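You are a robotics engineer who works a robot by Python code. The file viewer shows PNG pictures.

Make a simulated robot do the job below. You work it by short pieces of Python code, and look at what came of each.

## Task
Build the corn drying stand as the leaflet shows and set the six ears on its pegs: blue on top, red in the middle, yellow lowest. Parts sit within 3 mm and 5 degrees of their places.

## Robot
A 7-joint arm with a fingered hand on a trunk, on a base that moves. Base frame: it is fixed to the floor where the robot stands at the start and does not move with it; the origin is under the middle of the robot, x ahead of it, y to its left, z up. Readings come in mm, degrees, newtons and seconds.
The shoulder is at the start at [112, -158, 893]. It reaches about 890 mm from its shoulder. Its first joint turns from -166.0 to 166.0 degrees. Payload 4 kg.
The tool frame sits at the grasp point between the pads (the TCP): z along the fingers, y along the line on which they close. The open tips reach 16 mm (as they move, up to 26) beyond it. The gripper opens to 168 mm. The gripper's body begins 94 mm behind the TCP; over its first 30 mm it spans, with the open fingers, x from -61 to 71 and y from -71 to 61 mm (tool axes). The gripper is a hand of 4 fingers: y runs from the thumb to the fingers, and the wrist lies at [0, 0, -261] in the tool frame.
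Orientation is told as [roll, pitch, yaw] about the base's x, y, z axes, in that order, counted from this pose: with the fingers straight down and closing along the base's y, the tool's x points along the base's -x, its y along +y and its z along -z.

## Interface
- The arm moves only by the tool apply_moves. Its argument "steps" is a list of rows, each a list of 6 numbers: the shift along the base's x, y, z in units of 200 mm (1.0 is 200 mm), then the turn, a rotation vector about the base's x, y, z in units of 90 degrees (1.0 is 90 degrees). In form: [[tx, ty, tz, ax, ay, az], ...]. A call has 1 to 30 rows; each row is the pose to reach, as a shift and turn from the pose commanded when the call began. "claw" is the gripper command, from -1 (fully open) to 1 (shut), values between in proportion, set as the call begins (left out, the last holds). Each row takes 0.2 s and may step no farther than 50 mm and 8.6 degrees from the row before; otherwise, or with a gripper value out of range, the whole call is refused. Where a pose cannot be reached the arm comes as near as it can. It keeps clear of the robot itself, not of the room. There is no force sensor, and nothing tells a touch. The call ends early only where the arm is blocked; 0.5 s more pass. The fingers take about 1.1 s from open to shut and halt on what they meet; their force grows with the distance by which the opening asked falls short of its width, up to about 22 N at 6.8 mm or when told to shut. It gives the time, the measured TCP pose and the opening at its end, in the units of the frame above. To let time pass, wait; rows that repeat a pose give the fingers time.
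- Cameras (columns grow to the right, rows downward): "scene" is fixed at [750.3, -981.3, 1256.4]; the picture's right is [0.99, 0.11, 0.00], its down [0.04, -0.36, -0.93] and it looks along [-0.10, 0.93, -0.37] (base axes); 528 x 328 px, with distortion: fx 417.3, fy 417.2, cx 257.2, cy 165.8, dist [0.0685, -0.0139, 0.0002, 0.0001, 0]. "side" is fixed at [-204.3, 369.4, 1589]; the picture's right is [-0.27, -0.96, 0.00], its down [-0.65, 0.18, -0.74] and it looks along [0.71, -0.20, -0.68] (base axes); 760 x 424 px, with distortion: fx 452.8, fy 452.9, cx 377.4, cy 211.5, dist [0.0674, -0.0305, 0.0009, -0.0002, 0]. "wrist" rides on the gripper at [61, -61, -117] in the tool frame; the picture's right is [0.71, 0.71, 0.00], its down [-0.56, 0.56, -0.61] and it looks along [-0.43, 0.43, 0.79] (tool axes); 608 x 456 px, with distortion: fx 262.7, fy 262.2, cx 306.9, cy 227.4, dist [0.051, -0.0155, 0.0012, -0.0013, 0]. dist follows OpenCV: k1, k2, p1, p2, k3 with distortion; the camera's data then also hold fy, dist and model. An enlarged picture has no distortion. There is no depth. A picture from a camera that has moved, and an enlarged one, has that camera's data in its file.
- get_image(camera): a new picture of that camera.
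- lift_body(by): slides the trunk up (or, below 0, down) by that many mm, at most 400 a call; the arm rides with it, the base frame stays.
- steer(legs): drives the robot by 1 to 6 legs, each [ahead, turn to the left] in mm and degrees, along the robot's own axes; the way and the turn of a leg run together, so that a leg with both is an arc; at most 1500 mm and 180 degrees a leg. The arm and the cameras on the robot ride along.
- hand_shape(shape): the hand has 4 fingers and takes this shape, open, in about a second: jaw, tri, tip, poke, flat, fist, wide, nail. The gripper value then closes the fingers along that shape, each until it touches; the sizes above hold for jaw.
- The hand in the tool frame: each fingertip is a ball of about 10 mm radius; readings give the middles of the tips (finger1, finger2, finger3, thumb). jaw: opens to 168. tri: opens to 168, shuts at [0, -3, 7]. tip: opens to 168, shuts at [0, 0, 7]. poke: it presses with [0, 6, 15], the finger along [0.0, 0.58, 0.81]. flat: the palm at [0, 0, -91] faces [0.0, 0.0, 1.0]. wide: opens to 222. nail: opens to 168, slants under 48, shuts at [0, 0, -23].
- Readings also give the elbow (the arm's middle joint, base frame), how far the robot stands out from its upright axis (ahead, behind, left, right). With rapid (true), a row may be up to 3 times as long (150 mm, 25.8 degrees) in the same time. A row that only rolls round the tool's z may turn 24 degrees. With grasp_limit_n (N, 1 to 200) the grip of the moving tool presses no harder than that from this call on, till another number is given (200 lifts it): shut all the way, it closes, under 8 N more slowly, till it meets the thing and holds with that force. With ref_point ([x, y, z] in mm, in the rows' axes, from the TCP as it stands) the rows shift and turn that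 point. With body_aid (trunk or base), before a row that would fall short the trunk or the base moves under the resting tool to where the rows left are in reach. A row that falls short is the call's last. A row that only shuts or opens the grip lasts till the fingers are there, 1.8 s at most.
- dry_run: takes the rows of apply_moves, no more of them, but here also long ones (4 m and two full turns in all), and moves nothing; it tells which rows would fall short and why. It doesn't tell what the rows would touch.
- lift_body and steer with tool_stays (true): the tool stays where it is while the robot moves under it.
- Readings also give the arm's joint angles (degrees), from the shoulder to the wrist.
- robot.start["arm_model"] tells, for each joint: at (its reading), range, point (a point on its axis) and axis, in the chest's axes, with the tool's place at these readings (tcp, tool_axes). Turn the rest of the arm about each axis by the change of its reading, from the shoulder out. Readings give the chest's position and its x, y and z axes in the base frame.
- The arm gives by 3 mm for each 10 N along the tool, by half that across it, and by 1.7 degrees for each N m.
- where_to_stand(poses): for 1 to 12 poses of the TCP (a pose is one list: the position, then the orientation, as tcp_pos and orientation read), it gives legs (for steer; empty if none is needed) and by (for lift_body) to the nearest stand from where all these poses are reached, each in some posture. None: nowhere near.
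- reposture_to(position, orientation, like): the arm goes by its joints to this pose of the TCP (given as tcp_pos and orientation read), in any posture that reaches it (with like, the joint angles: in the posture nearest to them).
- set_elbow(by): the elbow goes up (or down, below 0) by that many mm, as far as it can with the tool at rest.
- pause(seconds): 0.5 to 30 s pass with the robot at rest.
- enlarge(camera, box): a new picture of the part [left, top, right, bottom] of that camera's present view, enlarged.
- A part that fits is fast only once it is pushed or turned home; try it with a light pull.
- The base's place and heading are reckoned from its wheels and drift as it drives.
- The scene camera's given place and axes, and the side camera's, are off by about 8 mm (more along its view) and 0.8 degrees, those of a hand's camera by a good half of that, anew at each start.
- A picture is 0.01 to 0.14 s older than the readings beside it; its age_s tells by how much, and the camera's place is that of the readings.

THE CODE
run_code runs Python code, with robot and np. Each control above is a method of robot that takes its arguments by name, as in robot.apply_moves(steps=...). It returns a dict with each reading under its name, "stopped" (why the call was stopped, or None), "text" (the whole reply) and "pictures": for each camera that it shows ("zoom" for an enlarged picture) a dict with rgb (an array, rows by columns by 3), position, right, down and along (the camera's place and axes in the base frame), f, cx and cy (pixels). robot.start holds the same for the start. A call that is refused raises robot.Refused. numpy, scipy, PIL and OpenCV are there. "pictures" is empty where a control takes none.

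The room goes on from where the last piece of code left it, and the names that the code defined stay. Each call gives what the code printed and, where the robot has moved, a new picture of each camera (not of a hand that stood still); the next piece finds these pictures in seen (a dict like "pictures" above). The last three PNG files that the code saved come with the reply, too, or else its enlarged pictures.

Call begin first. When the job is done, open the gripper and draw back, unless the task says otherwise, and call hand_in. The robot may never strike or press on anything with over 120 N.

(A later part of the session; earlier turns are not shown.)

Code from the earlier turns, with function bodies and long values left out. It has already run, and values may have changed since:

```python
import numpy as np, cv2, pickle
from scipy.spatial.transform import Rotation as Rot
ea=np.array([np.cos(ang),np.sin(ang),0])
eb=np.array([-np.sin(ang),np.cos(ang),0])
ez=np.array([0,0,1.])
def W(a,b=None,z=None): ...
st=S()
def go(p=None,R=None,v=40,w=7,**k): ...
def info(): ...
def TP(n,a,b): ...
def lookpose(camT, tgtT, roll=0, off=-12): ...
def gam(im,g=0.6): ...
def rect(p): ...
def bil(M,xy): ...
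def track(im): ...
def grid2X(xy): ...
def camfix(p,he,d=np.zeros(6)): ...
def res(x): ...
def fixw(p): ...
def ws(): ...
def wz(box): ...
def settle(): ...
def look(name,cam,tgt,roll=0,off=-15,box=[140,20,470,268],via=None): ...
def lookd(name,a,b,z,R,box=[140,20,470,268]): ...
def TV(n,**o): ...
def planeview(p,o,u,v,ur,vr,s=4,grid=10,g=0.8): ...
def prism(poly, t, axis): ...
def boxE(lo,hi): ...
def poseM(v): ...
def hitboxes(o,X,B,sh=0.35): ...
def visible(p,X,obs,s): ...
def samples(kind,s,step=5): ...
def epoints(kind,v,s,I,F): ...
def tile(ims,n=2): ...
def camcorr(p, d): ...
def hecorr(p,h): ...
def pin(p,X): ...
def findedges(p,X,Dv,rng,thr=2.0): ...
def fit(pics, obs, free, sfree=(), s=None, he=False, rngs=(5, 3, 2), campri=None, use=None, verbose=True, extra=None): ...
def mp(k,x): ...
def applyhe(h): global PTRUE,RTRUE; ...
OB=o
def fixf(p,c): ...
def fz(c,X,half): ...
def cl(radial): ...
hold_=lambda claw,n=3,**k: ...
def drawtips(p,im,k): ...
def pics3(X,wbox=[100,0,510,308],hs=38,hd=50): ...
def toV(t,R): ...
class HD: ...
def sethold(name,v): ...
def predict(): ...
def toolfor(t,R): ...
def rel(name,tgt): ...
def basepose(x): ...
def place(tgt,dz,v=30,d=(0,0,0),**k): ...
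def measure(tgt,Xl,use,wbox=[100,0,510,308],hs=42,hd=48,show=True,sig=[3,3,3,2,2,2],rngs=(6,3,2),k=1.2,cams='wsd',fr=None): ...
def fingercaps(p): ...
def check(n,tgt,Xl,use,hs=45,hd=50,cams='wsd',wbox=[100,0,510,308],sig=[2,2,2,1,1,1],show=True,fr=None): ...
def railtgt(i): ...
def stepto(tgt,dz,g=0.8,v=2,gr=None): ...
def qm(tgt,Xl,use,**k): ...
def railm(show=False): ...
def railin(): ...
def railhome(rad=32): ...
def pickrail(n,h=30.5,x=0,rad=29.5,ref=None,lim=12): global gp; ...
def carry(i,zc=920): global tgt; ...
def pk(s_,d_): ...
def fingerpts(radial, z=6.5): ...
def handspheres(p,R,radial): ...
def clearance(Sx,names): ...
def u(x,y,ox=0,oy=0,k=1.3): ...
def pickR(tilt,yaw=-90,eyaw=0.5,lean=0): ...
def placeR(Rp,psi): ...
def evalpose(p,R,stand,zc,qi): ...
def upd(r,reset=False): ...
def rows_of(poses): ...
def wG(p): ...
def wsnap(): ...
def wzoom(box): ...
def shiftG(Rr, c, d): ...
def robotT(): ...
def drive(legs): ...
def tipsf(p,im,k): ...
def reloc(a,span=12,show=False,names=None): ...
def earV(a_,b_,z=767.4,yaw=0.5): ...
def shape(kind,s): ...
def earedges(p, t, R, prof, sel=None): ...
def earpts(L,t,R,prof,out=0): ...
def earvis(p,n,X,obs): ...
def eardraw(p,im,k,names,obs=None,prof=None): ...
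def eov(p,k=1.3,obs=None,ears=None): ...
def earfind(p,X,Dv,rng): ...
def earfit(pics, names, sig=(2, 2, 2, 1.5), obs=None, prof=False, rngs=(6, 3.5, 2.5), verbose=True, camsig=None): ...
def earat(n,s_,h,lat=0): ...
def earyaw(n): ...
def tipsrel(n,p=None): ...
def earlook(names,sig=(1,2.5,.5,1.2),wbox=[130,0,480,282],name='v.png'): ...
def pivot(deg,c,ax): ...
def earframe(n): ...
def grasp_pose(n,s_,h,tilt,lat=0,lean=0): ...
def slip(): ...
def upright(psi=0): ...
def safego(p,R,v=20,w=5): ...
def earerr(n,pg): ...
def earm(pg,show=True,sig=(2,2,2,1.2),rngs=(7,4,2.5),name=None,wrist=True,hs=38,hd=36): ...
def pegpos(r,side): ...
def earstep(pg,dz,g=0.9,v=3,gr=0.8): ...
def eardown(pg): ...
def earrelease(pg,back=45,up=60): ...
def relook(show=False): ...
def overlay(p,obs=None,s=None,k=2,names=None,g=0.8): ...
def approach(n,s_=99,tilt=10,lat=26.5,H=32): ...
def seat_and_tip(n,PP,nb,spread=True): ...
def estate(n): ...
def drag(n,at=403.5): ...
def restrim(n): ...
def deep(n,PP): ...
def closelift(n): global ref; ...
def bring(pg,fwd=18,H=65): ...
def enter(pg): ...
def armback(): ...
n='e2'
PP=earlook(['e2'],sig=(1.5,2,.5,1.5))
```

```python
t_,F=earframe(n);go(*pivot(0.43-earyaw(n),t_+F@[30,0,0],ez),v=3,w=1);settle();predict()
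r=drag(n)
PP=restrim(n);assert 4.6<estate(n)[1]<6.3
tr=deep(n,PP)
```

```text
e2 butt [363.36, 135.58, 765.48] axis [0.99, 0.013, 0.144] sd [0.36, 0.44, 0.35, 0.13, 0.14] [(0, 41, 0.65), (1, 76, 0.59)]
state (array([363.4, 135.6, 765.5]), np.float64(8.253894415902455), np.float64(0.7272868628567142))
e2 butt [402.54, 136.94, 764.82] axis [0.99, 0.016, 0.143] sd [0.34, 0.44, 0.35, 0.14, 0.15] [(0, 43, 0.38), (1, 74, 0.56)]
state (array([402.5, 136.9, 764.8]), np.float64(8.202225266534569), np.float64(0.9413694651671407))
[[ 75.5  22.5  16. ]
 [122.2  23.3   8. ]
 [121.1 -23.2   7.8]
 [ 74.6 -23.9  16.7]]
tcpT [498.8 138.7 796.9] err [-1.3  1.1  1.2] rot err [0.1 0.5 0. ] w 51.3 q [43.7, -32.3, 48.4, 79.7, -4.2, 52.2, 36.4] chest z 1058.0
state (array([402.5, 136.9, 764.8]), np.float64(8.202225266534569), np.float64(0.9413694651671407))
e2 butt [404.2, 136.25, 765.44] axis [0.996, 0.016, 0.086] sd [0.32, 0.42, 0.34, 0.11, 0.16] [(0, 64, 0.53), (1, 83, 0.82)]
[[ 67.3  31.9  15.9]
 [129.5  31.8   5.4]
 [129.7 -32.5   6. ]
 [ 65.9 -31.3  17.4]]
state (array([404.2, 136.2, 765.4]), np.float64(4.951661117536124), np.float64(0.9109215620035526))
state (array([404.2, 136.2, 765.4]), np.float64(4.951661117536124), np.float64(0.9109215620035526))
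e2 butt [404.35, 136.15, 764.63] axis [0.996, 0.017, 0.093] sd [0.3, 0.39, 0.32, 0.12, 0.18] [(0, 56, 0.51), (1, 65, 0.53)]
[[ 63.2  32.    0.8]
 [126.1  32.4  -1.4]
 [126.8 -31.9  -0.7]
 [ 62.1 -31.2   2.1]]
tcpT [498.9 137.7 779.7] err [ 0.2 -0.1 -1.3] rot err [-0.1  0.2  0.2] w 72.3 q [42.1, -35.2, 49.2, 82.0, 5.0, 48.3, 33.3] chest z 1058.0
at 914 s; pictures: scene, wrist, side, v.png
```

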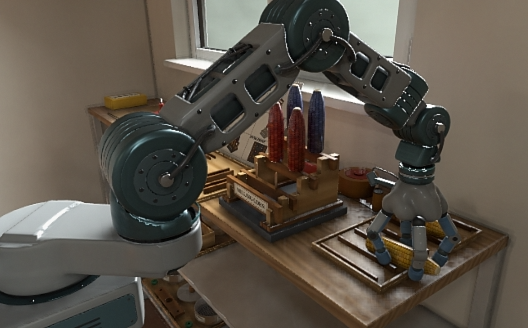

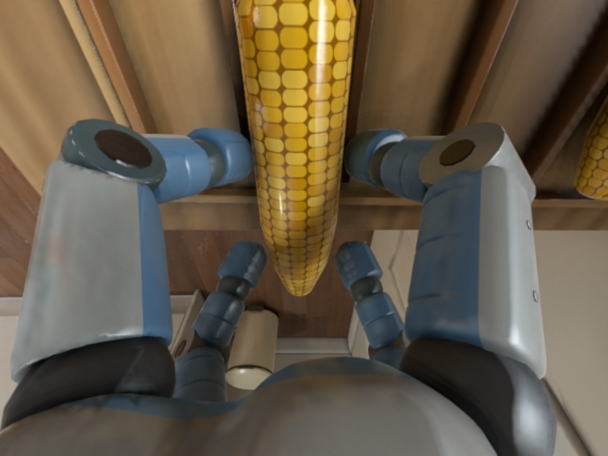

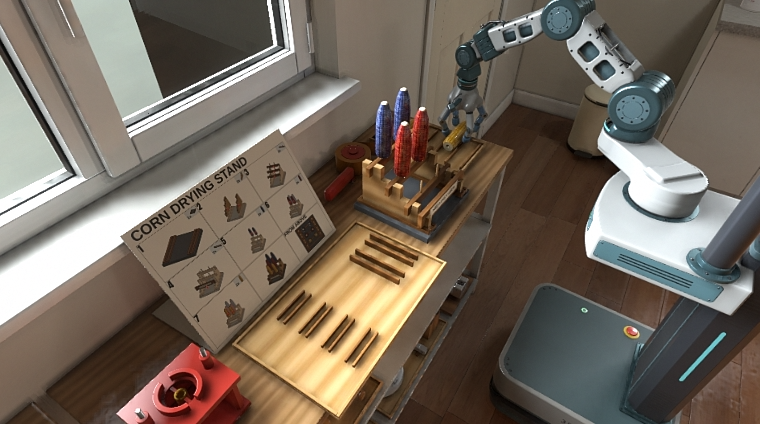

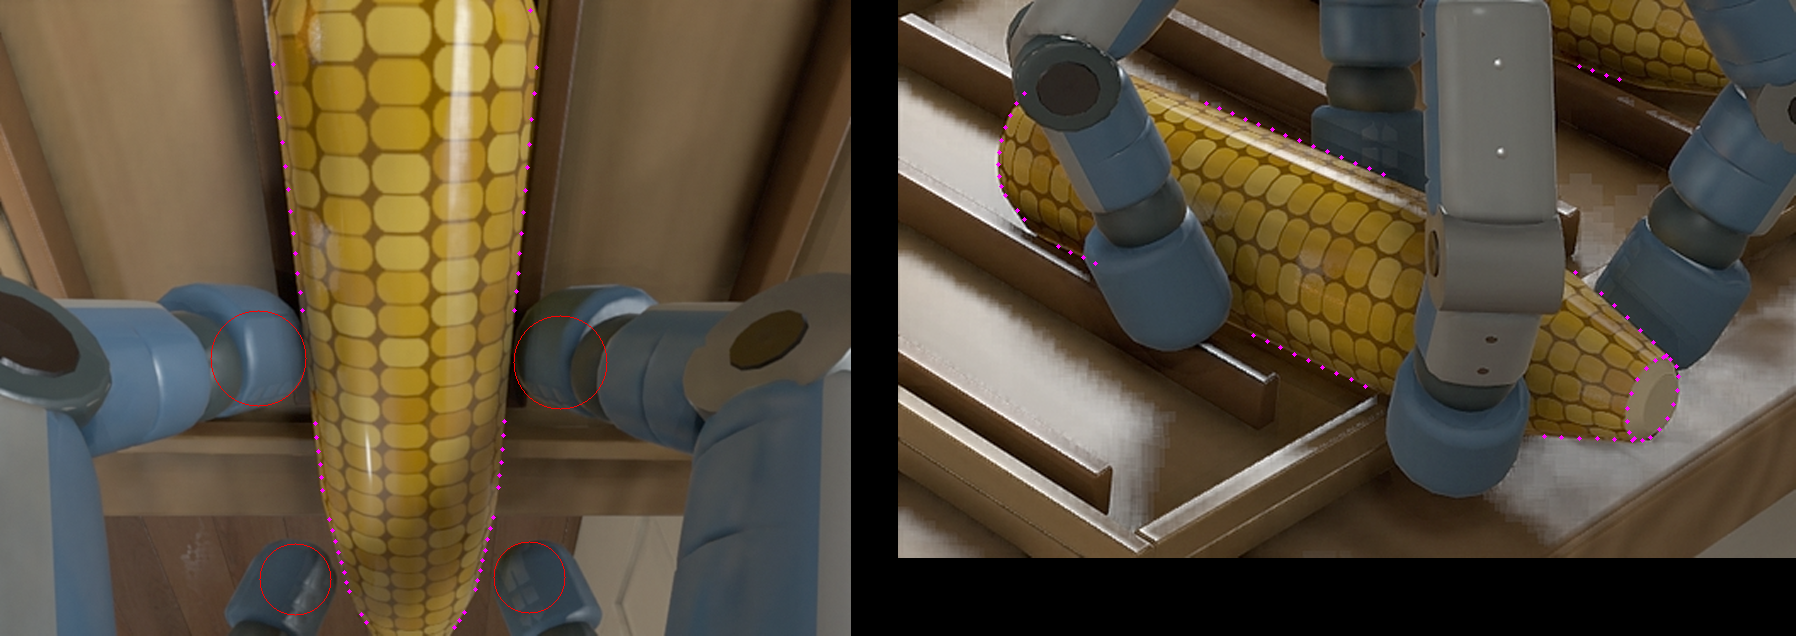

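```python
closelift(n)
safego(W(455,140,890),st.cR,v=20);slip()
drive([[-55,0]]);predict();info();slip()
```

```text
pred [404.3 136.1 772.6]
e2 butt [404.01, 135.65, 773.64] axis [0.996, 0.018, 0.089] sd [0.36, 0.47, 0.37, 0.15, 0.17] [(0, 41, 0.59), (1, 71, 0.85)]
[[ 68.5  27.2  -0.5]
 [117.2  23.3  -2.4]
 [118.8 -24.1  -1.7]
 [ 66.4 -27.3   1.1]]
tcpT [498.6 137.2 788.3] err [-0.1 -0.6 -0.7] rot err [-0.1  0.1  0.2] w 60.1 q [42.1, -35.2, 48.1, 82.1, 5.1, 49.2, 33.2] chest z 1058.0
state (array([404. , 135.6, 773.6]), np.float64(5.111349708348203), np.float64(1.0201328565886674))
slip px [(0, 0, 0.99), (0, 0, 0.97)] w 60.5
robot [ 308.9 -557.9   90.1] [708.0, 255.0, 267.0, 267.0]
tcpT [454.   84.6 888.6] err [0. 0. 0.] rot err [0. 0. 0.] w 60.5 q [38.0, -35.8, 35.6, 82.1, 7.2, 62.0, 35.4] chest z 1056.3
slip px [(0, 0, 0.99), (0, 0, 0.96)] w 60.5
at 925 s; pictures: scene, wrist, side, v.png
```

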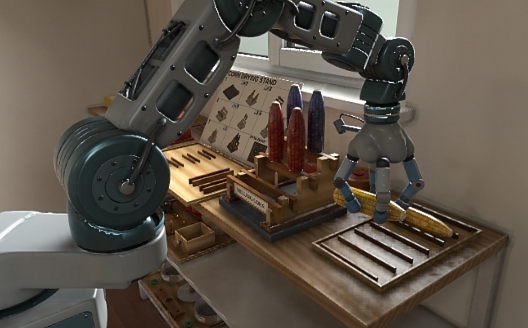

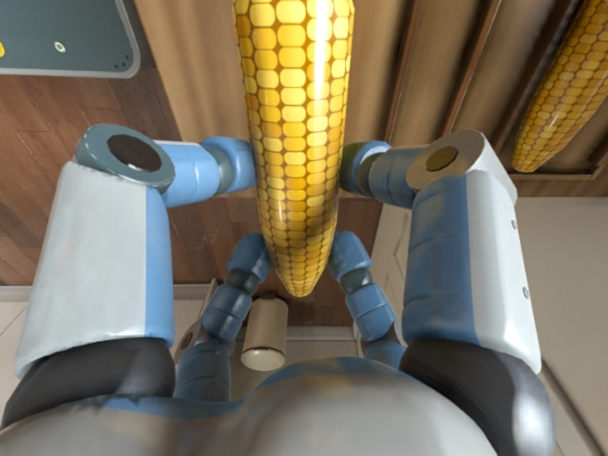

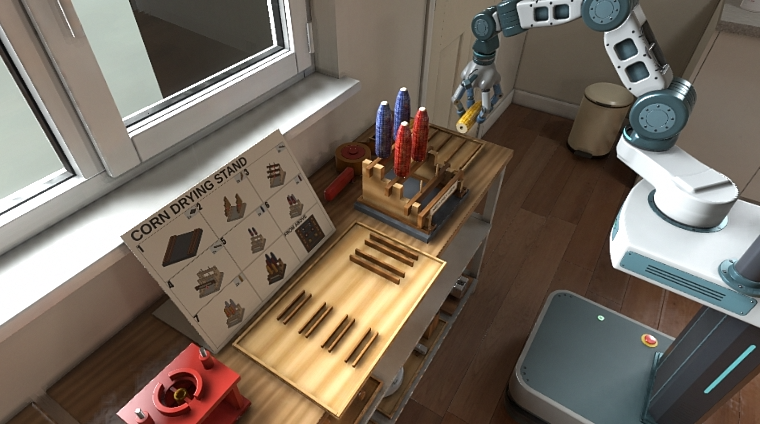

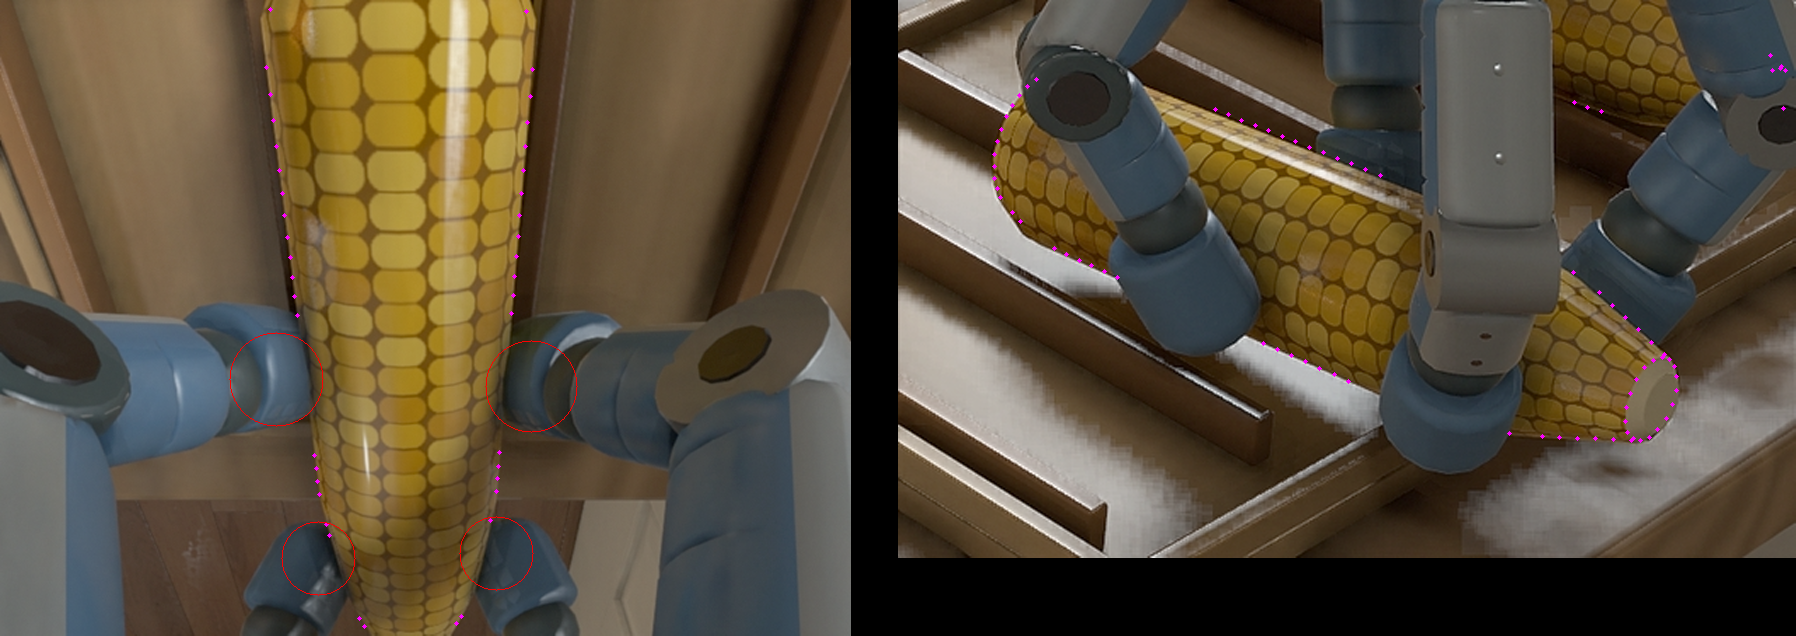

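```python
pg=pegpos('r0',-1);e=bring(pg,fwd=12)
```

```text
slip px [(-1, -2, 0.97), (0, -1, 0.94)] w 59.6
tcpT [ 91.5  55.  981.2] err [0.3 0.3 0.1] rot err [-0.1 -0.2  0.1] w 60.8 q [56.7, -127.7, 58.8, 86.3, 77.4, -14.3, 8.1] chest z 1051.6
e2 butt [89.9, 61.25, 885.28] axis [-0.006, -0.008, 1.0] sd [0.27, 0.18, 0.26, 0.14, 0.25] [(0, 48, 0.81), (1, 51, 1.11), (2, 49, 0.69)]
ERR a,b,z,tilt_a,tilt_b [-1.77, -0.36, 59.82, -0.34, -0.45]
at 944 s; pictures: scene, wrist, side, v.png
```

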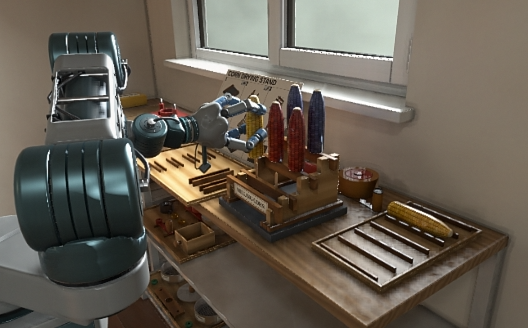

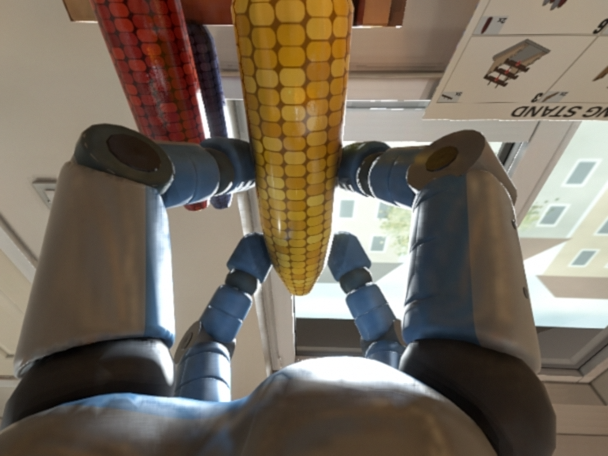

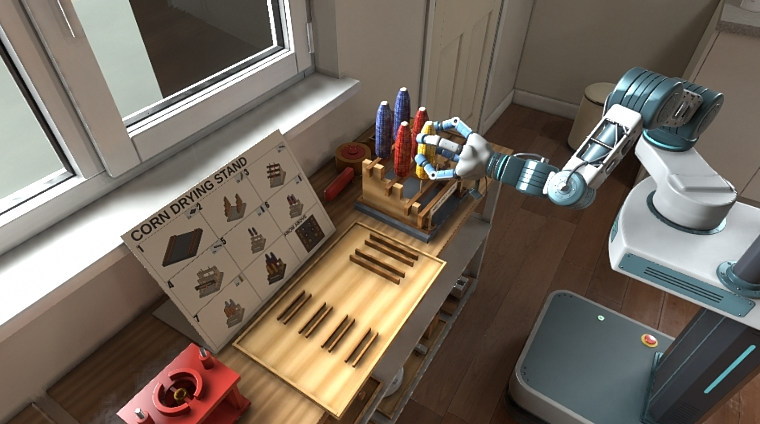

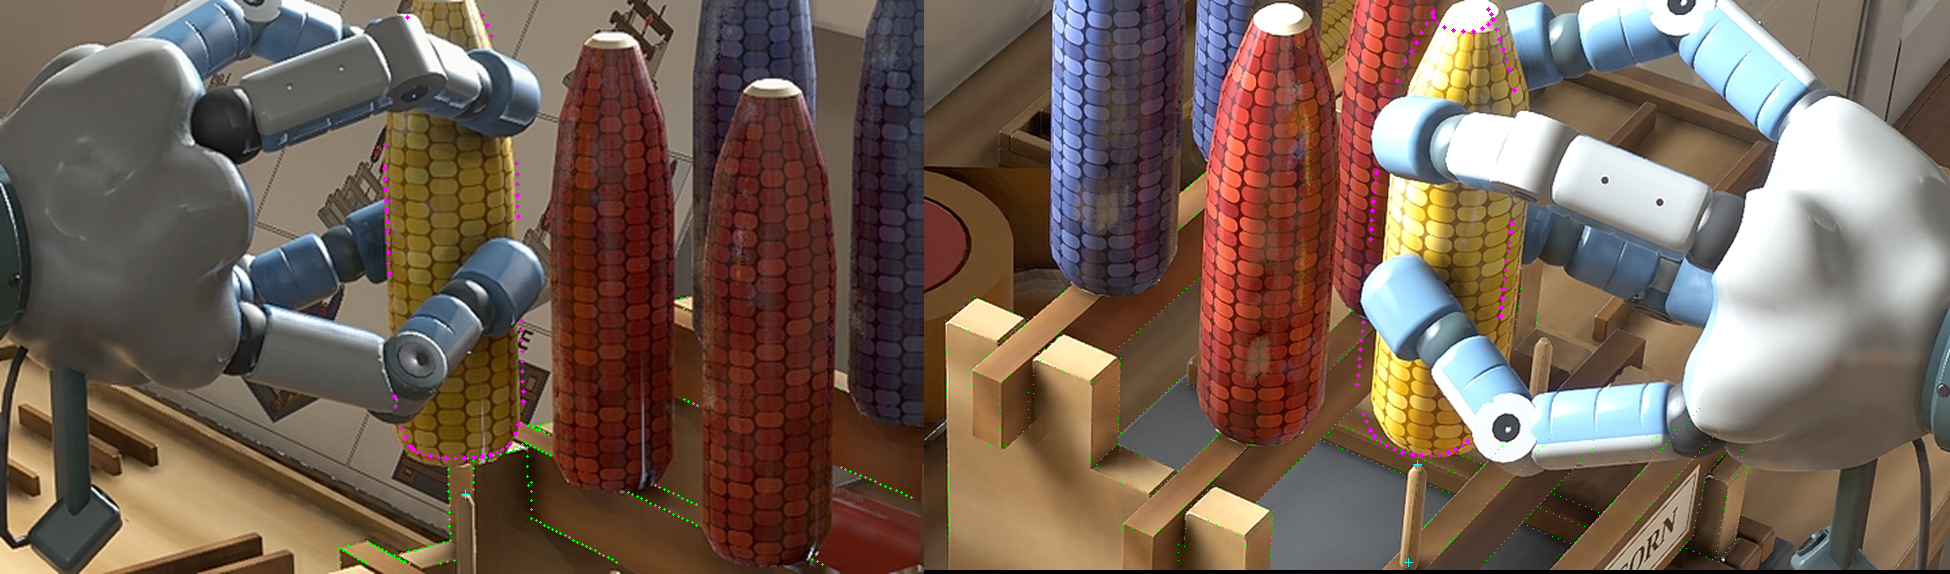

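```python
t,R=poseM(OB[n][1]);sethold(n,toV(t+ea*3.5-eb*4.3-ez*2.2,upright()*0+Rot.from_rotvec(np.cross(R[:,2],ez)).as_matrix()@R))
e=earm(pg,rngs=(5,3,2.5))
```

```text
e2 butt [93.16, 57.99, 884.92] axis [-0.011, -0.006, 1.0] sd [0.2, 0.12, 0.21, 0.13, 0.14] [(0, 51, 0.84), (1, 60, 0.43), (2, 38, 1.09)]
ERR a,b,z,tilt_a,tilt_b [1.5, -3.62, 59.46, -0.65, -0.34]
at 944 s; pictures: v.png
```

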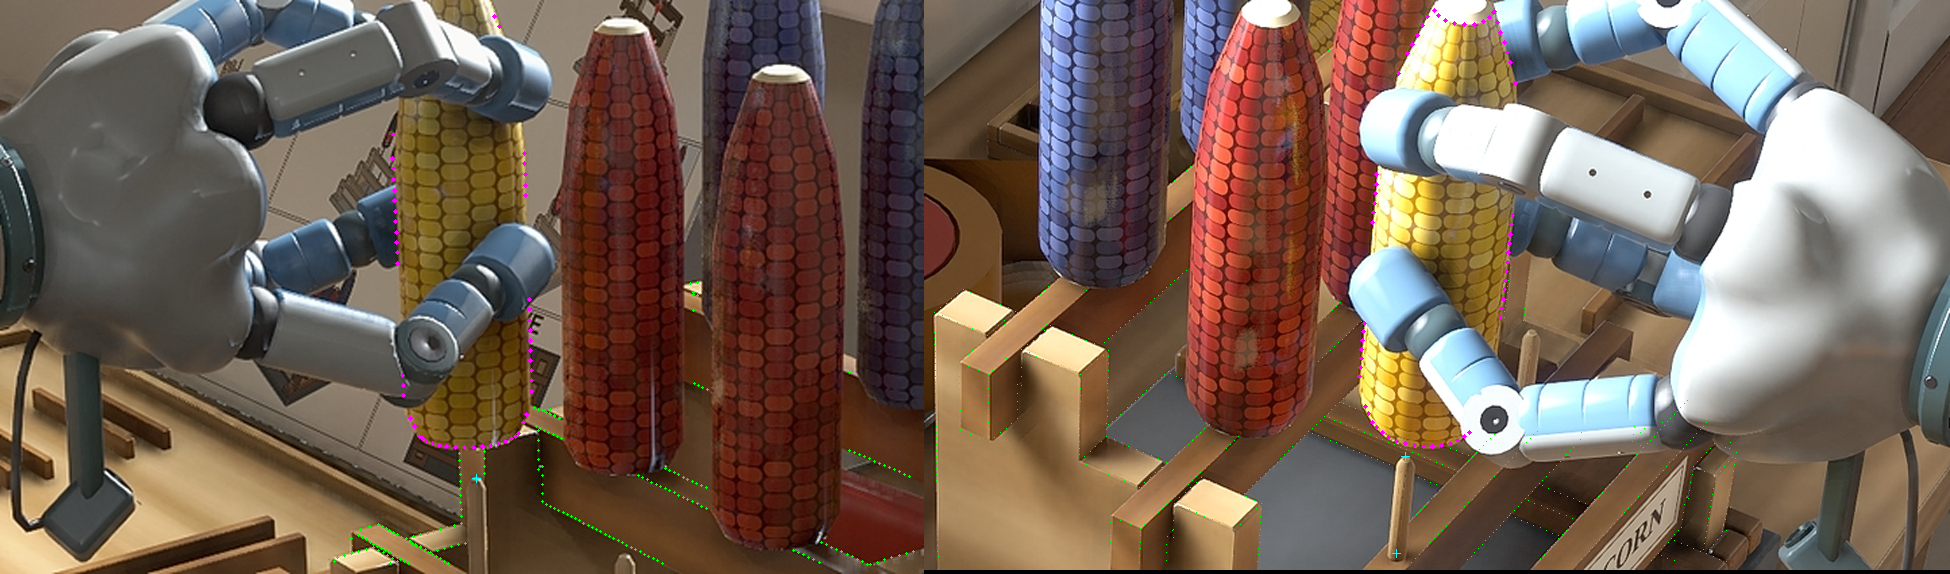

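```python
earstep(pg,47,v=4);e=earm(pg,rngs=(5,3,2.5));info()
```

```text
e2 butt [90.97, 61.86, 872.48] axis [0.004, -0.006, 1.0] sd [0.23, 0.14, 0.23, 0.12, 0.13] [(0, 53, 1.12), (1, 65, 0.57), (2, 39, 0.69)]
ERR a,b,z,tilt_a,tilt_b [-0.69, 0.25, 47.02, 0.25, -0.34]
tcpT [ 90.5  58.3 969.6] err [-0.3 -0.2  0.9] rot err [-0.1 -0.1  0. ] w 61.0 q [56.1, -126.8, 60.9, 85.2, 77.3, -14.7, 9.7] chest z 1051.6
at 946 s; pictures: scene, wrist, side, v.png
```

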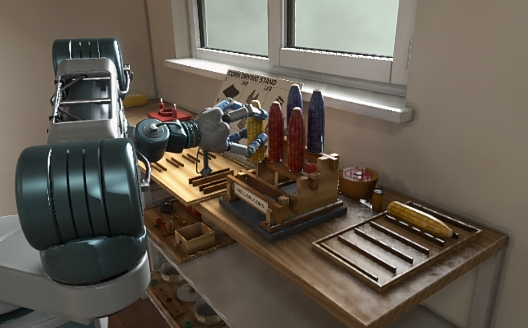

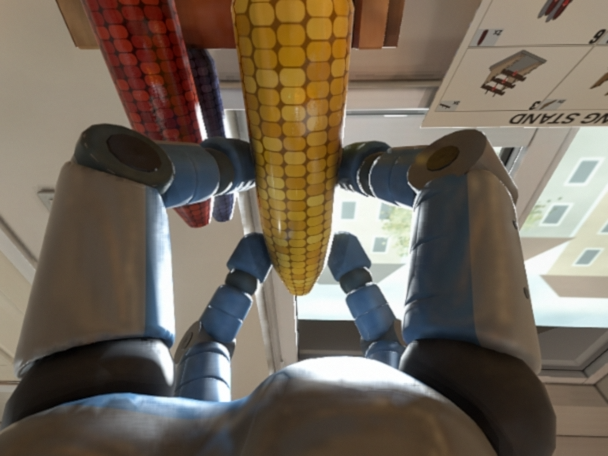

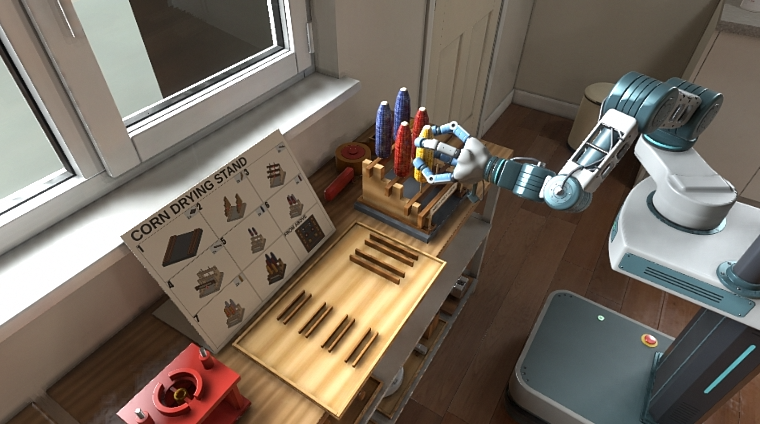

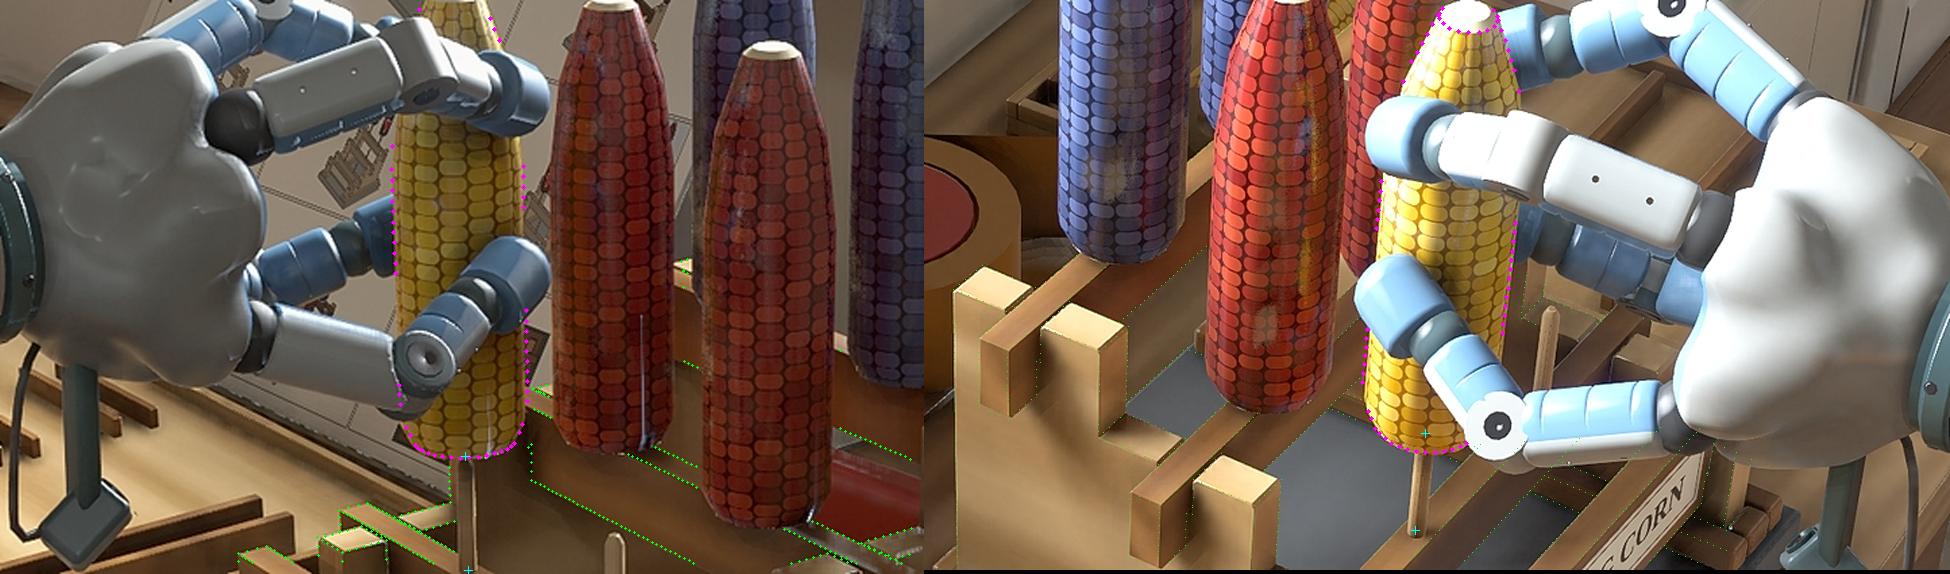

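```python
earstep(pg,36,g=0.6,v=2);e=earm(pg,rngs=(5,3,2.5),show=False);info()
assert e[2]<37.8 and np.hypot(e[0],e[1])<1.8,e
e=eardown(pg)
```

```text
e2 butt [90.85, 62.14, 860.9] axis [0.007, -0.0, 1.0] sd [0.21, 0.13, 0.23, 0.14, 0.14] [(0, 51, 0.81), (1, 67, 0.63), (2, 48, 0.87)]
ERR a,b,z,tilt_a,tilt_b [-0.82, 0.54, 35.44, 0.37, -0.0]
tcpT [ 90.1  59.1 957.9] err [-0.7  0.3  0.2] rot err [0.2 0.1 0. ] w 60.5 q [55.6, -126.3, 62.9, 84.4, 77.6, -14.9, 11.0] chest z 1051.6
e2 butt [91.25, 62.04, 849.64] axis [-0.001, -0.001, 1.0] sd [0.19, 0.12, 0.19, 0.12, 0.13] [(0, 54, 0.63), (1, 67, 0.51), (2, 44, 0.83)]
ERR a,b,z,tilt_a,tilt_b [-0.42, 0.43, 24.18, -0.07, -0.06]
e2 butt [92.07, 61.27, 835.88] axis [-0.0, 0.0, 1.0] sd [0.2, 0.12, 0.21, 0.14, 0.13] [(0, 50, 0.76), (1, 73, 0.56), (2, 50, 0.59)]
ERR a,b,z,tilt_a,tilt_b [0.4, -0.34, 10.42, -0.02, 0.02]
e2 butt [92.02, 61.25, 826.61] axis [-0.002, 0.002, 1.0] sd [0.18, 0.12, 0.17, 0.11, 0.12] [(0, 57, 0.6), (1, 71, 0.45), (2, 41, 0.82)]
ERR a,b,z,tilt_a,tilt_b [0.36, -0.36, 1.15, -0.12, 0.1]
e2 butt [91.67, 61.4, 826.03] axis [-0.002, 0.001, 1.0] sd [0.21, 0.13, 0.22, 0.12, 0.13] [(0, 50, 0.77), (1, 70, 0.5), (2, 43, 0.98)]
ERR a,b,z,tilt_a,tilt_b [0.0, -0.21, 0.57, -0.13, 0.08]
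tcpT [ 89.3  58.1 924.4] err [-1.7 -0.4  2.1] rot err [-0.2  0.  -0.1] w 61.2 q [54.0, -125.3, 68.5, 82.4, 78.6, -15.0, 14.2] chest z 1051.6
slip px [(-1, -2, 0.97), (0, -1, 0.95)] w 61.2
at 958 s; pictures: scene, wrist, side, v.png
```

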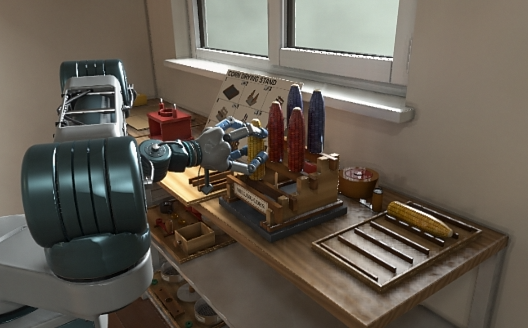

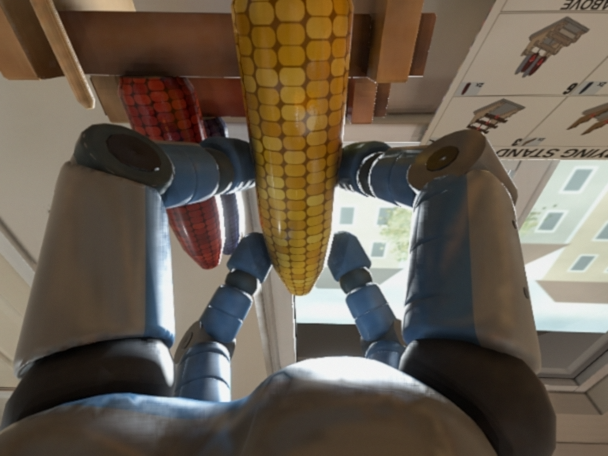

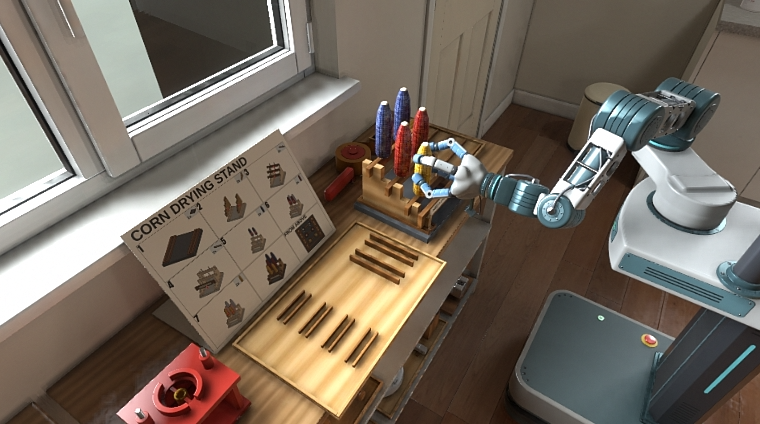

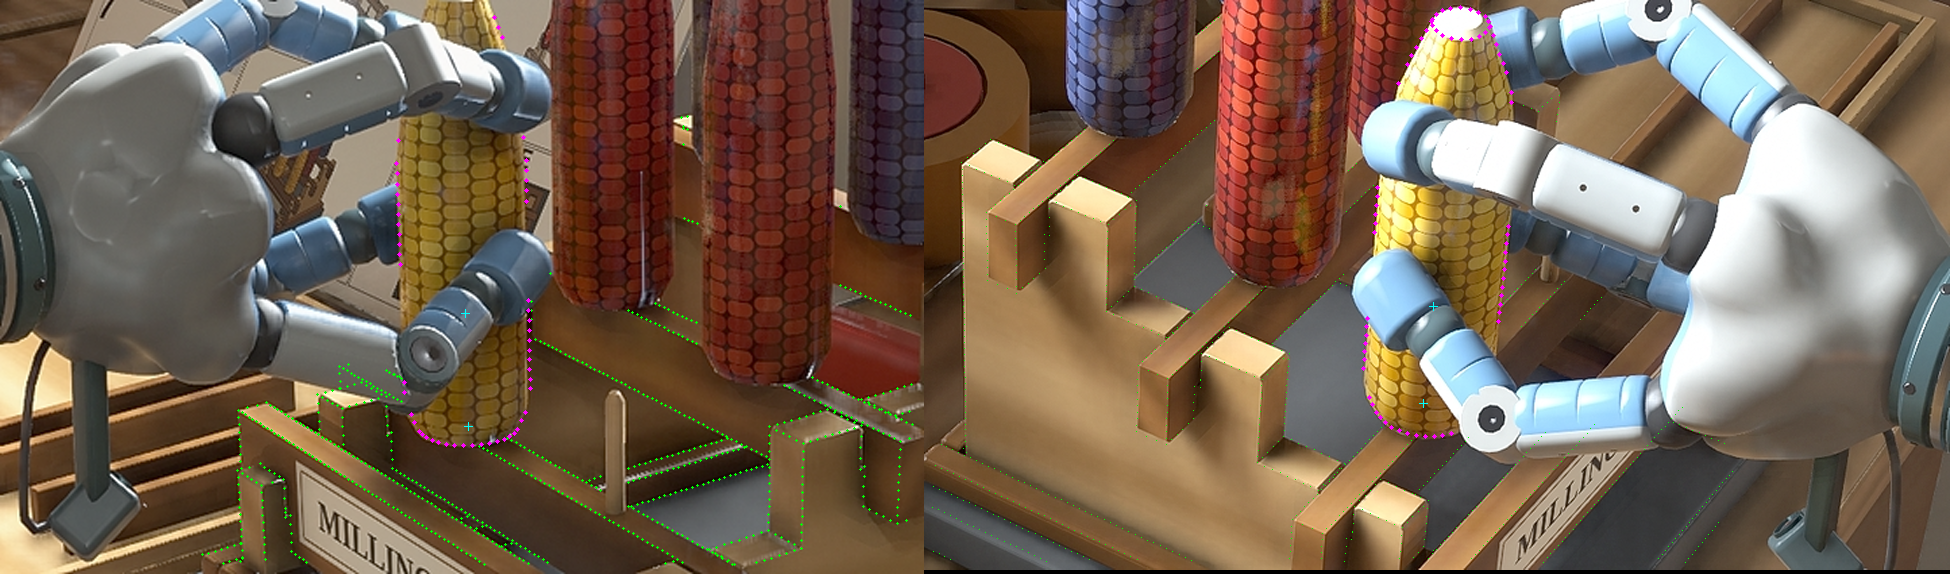

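```python
e=earrelease(pg);info()
```

```text
e2 butt [92.07, 62.25, 825.15] axis [-0.004, -0.003, 1.0] sd [0.15, 0.09, 0.16, 0.16, 0.11] [(0, 104, 0.38), (1, 112, 0.52)]
ERR a,b,z,tilt_a,tilt_b [0.4, 0.65, -0.31, -0.23, -0.16]
tcpT [ 90.6  -2.  992.2] err [-0.5 -0.5  1.9] rot err [-0.2  0.  -0. ] w 85.0 q [57.5, -136.4, 54.3, 94.1, 82.2, -8.2, 12.8] chest z 1046.8
at 966 s; pictures: scene, wrist, side, v.png
```

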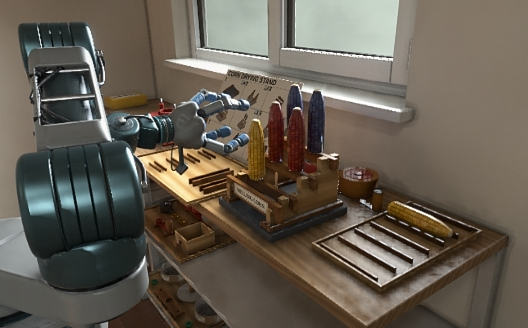

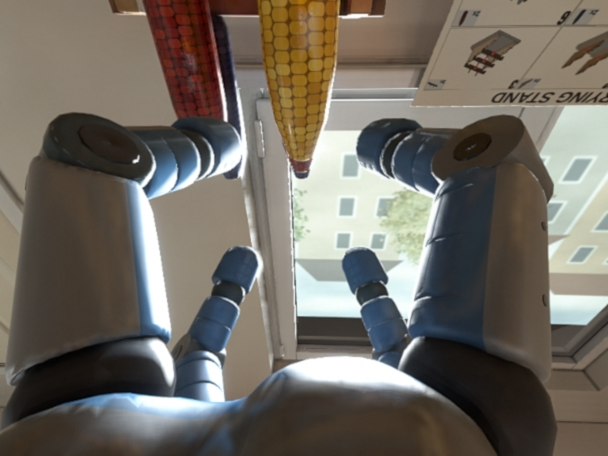

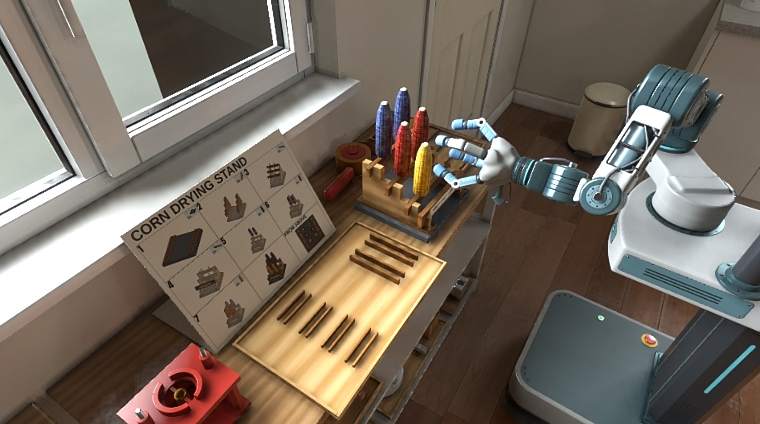

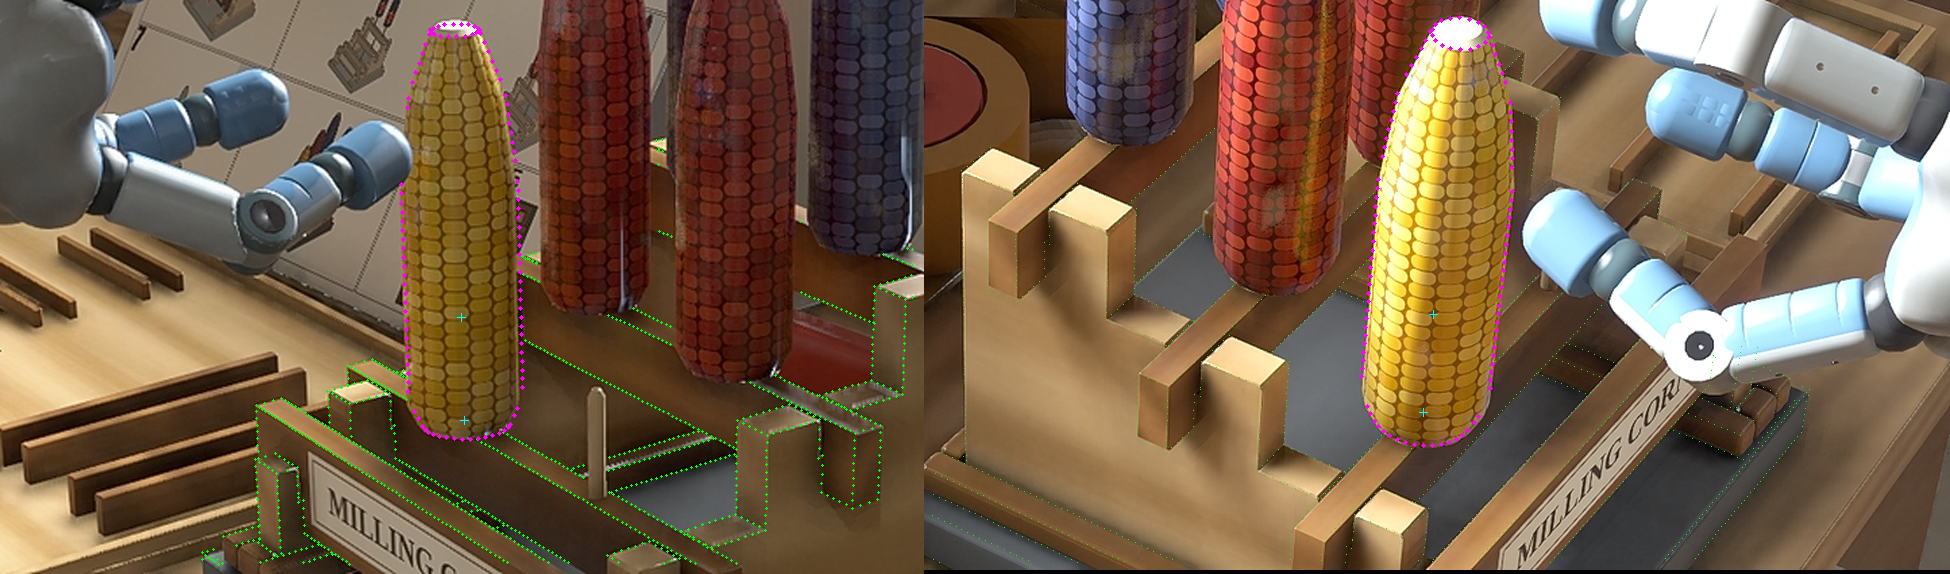

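```python
armback()
safego(W(440,30,960),pickR(10,eyaw=0.5),v=25,w=7)
drive([[160,0]]);info()
n='e5';OB['e5'][1]=earV(333,296,766,0.3)
approach(n,lat=29,H=37)
PP=earlook(['e5'],sig=(2,2.5,.5,2));print(tipsrel('e5',PP[0]));info()
```

```text
robot [ 309.  -396.1   90.2] [660.0, 264.0, 267.0, 267.0]
tcpT [437.8 192.6 960.3] err [0. 0. 0.] rot err [0. 0. 0.] w 85.1 q [35.1, -18.4, 20.7, 89.8, -29.2, 70.2, 55.2] chest z 1047.0
tcpT [431.  295.1 803.6] err [-1.  -1.4  0.6] rot err [-0.1  0.  -0.2] w 61.3 q [26.8, -12.7, 53.2, 68.1, -19.5, 59.7, 47.8] chest z 1047.0
e5 butt [331.75, 293.82, 764.74] axis [1.0, 0.009, 0.005] sd [0.32, 0.41, 0.26, 0.14, 0.18] [(0, 67, 0.5), (1, 87, 0.76)]
[[ 70.7  29.1  37.2]
 [127.1  29.1  27.3]
 [126.7 -28.2  28.5]
 [ 70.6 -27.7  37.3]]
tcpT [431.  295.1 803.6] err [-1.  -1.4  0.6] rot err [-0.1  0.  -0.2] w 61.3 q [26.8, -12.7, 53.2, 68.1, -19.5, 59.7, 47.8] chest z 1047.0
at 989 s; pictures: scene, wrist, side, v.png
```

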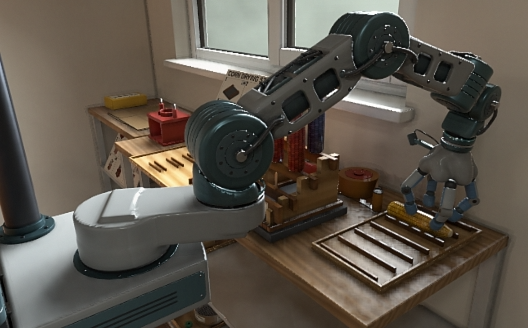

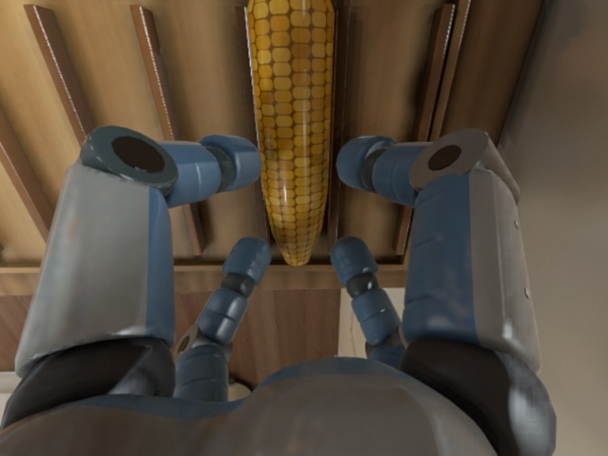

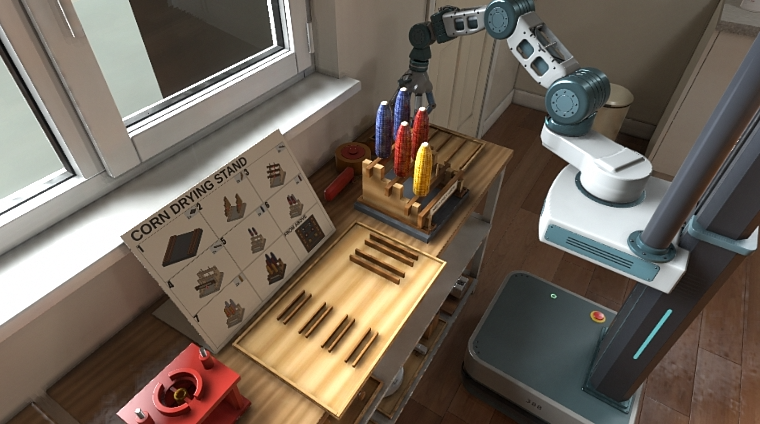

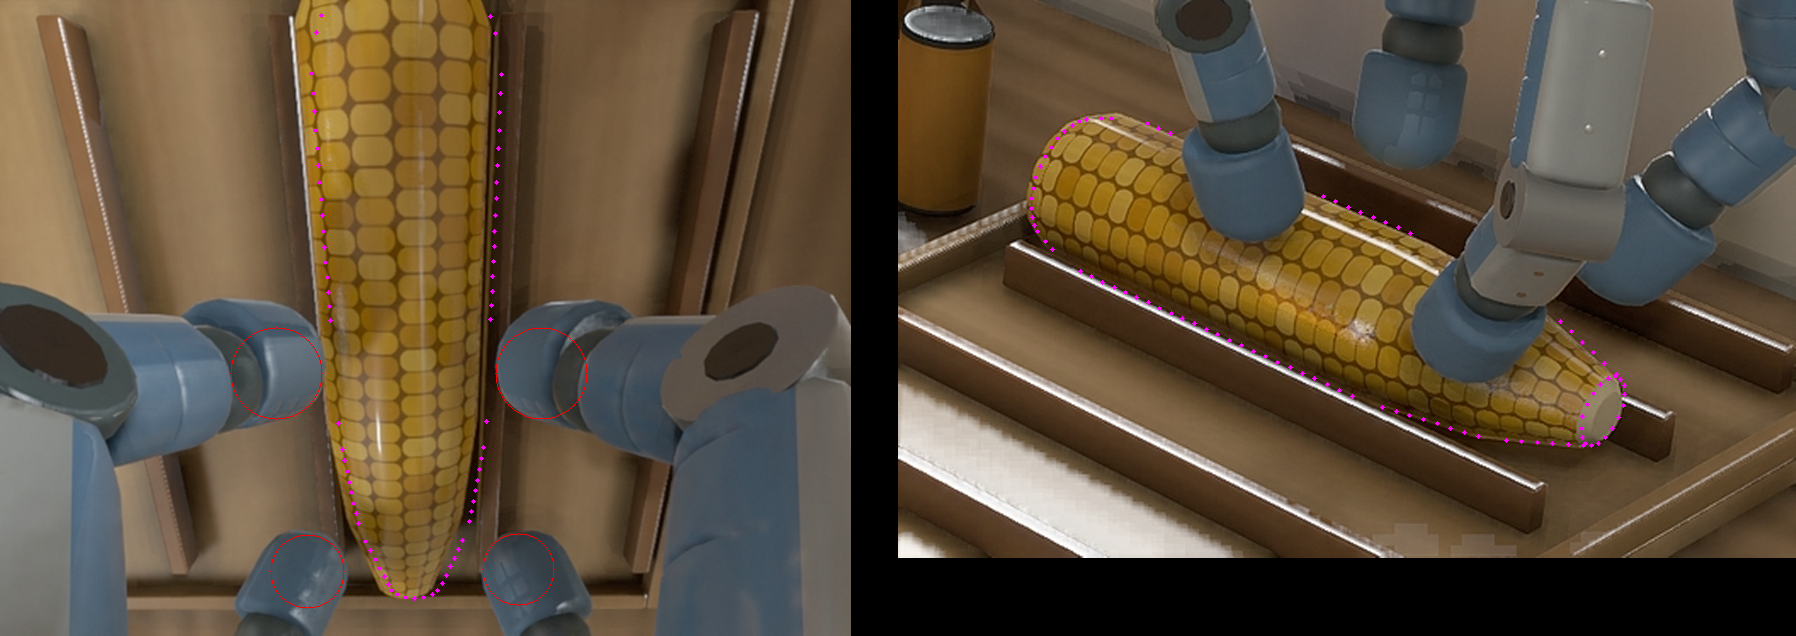

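```python
OB['e5'][1]=earV(332.5,291.2,766,0.6)
PP=earlook(['e5'],sig=(1.5,1.5,.5,1.2))
lag=PP[0]['tp']-st.cp
go(earat(n,99,34)-lag*0.8,pickR(10,eyaw=earyaw(n)),v=4,w=2);settle()
PP=earlook(['e5'],sig=(1.5,1.5,.5,1.2));print(tipsrel('e5',PP[0]));info()
```

```text
e5 butt [332.04, 292.35, 766.11] axis [1.0, 0.004, -0.001] sd [0.28, 0.39, 0.25, 0.1, 0.14] [(0, 72, 0.39), (1, 92, 0.54)]
e5 butt [332.13, 292.69, 765.84] axis [1.0, 0.002, 0.001] sd [0.28, 0.38, 0.25, 0.1, 0.14] [(0, 71, 0.42), (1, 93, 0.52)]
[[ 71.3  28.8  31.1]
 [127.7  29.3  21.5]
 [127.7 -28.   22.7]
 [ 71.5 -27.9  31.2]]
tcpT [433.9 293.  799.5] err [ 2.6 -0.   0.2] rot err [-0.1  0.  -0.1] w 61.3 q [27.1, -13.2, 53.0, 69.4, -18.9, 58.7, 47.2] chest z 1047.0
at 990 s; pictures: scene, wrist, side, v.png
```

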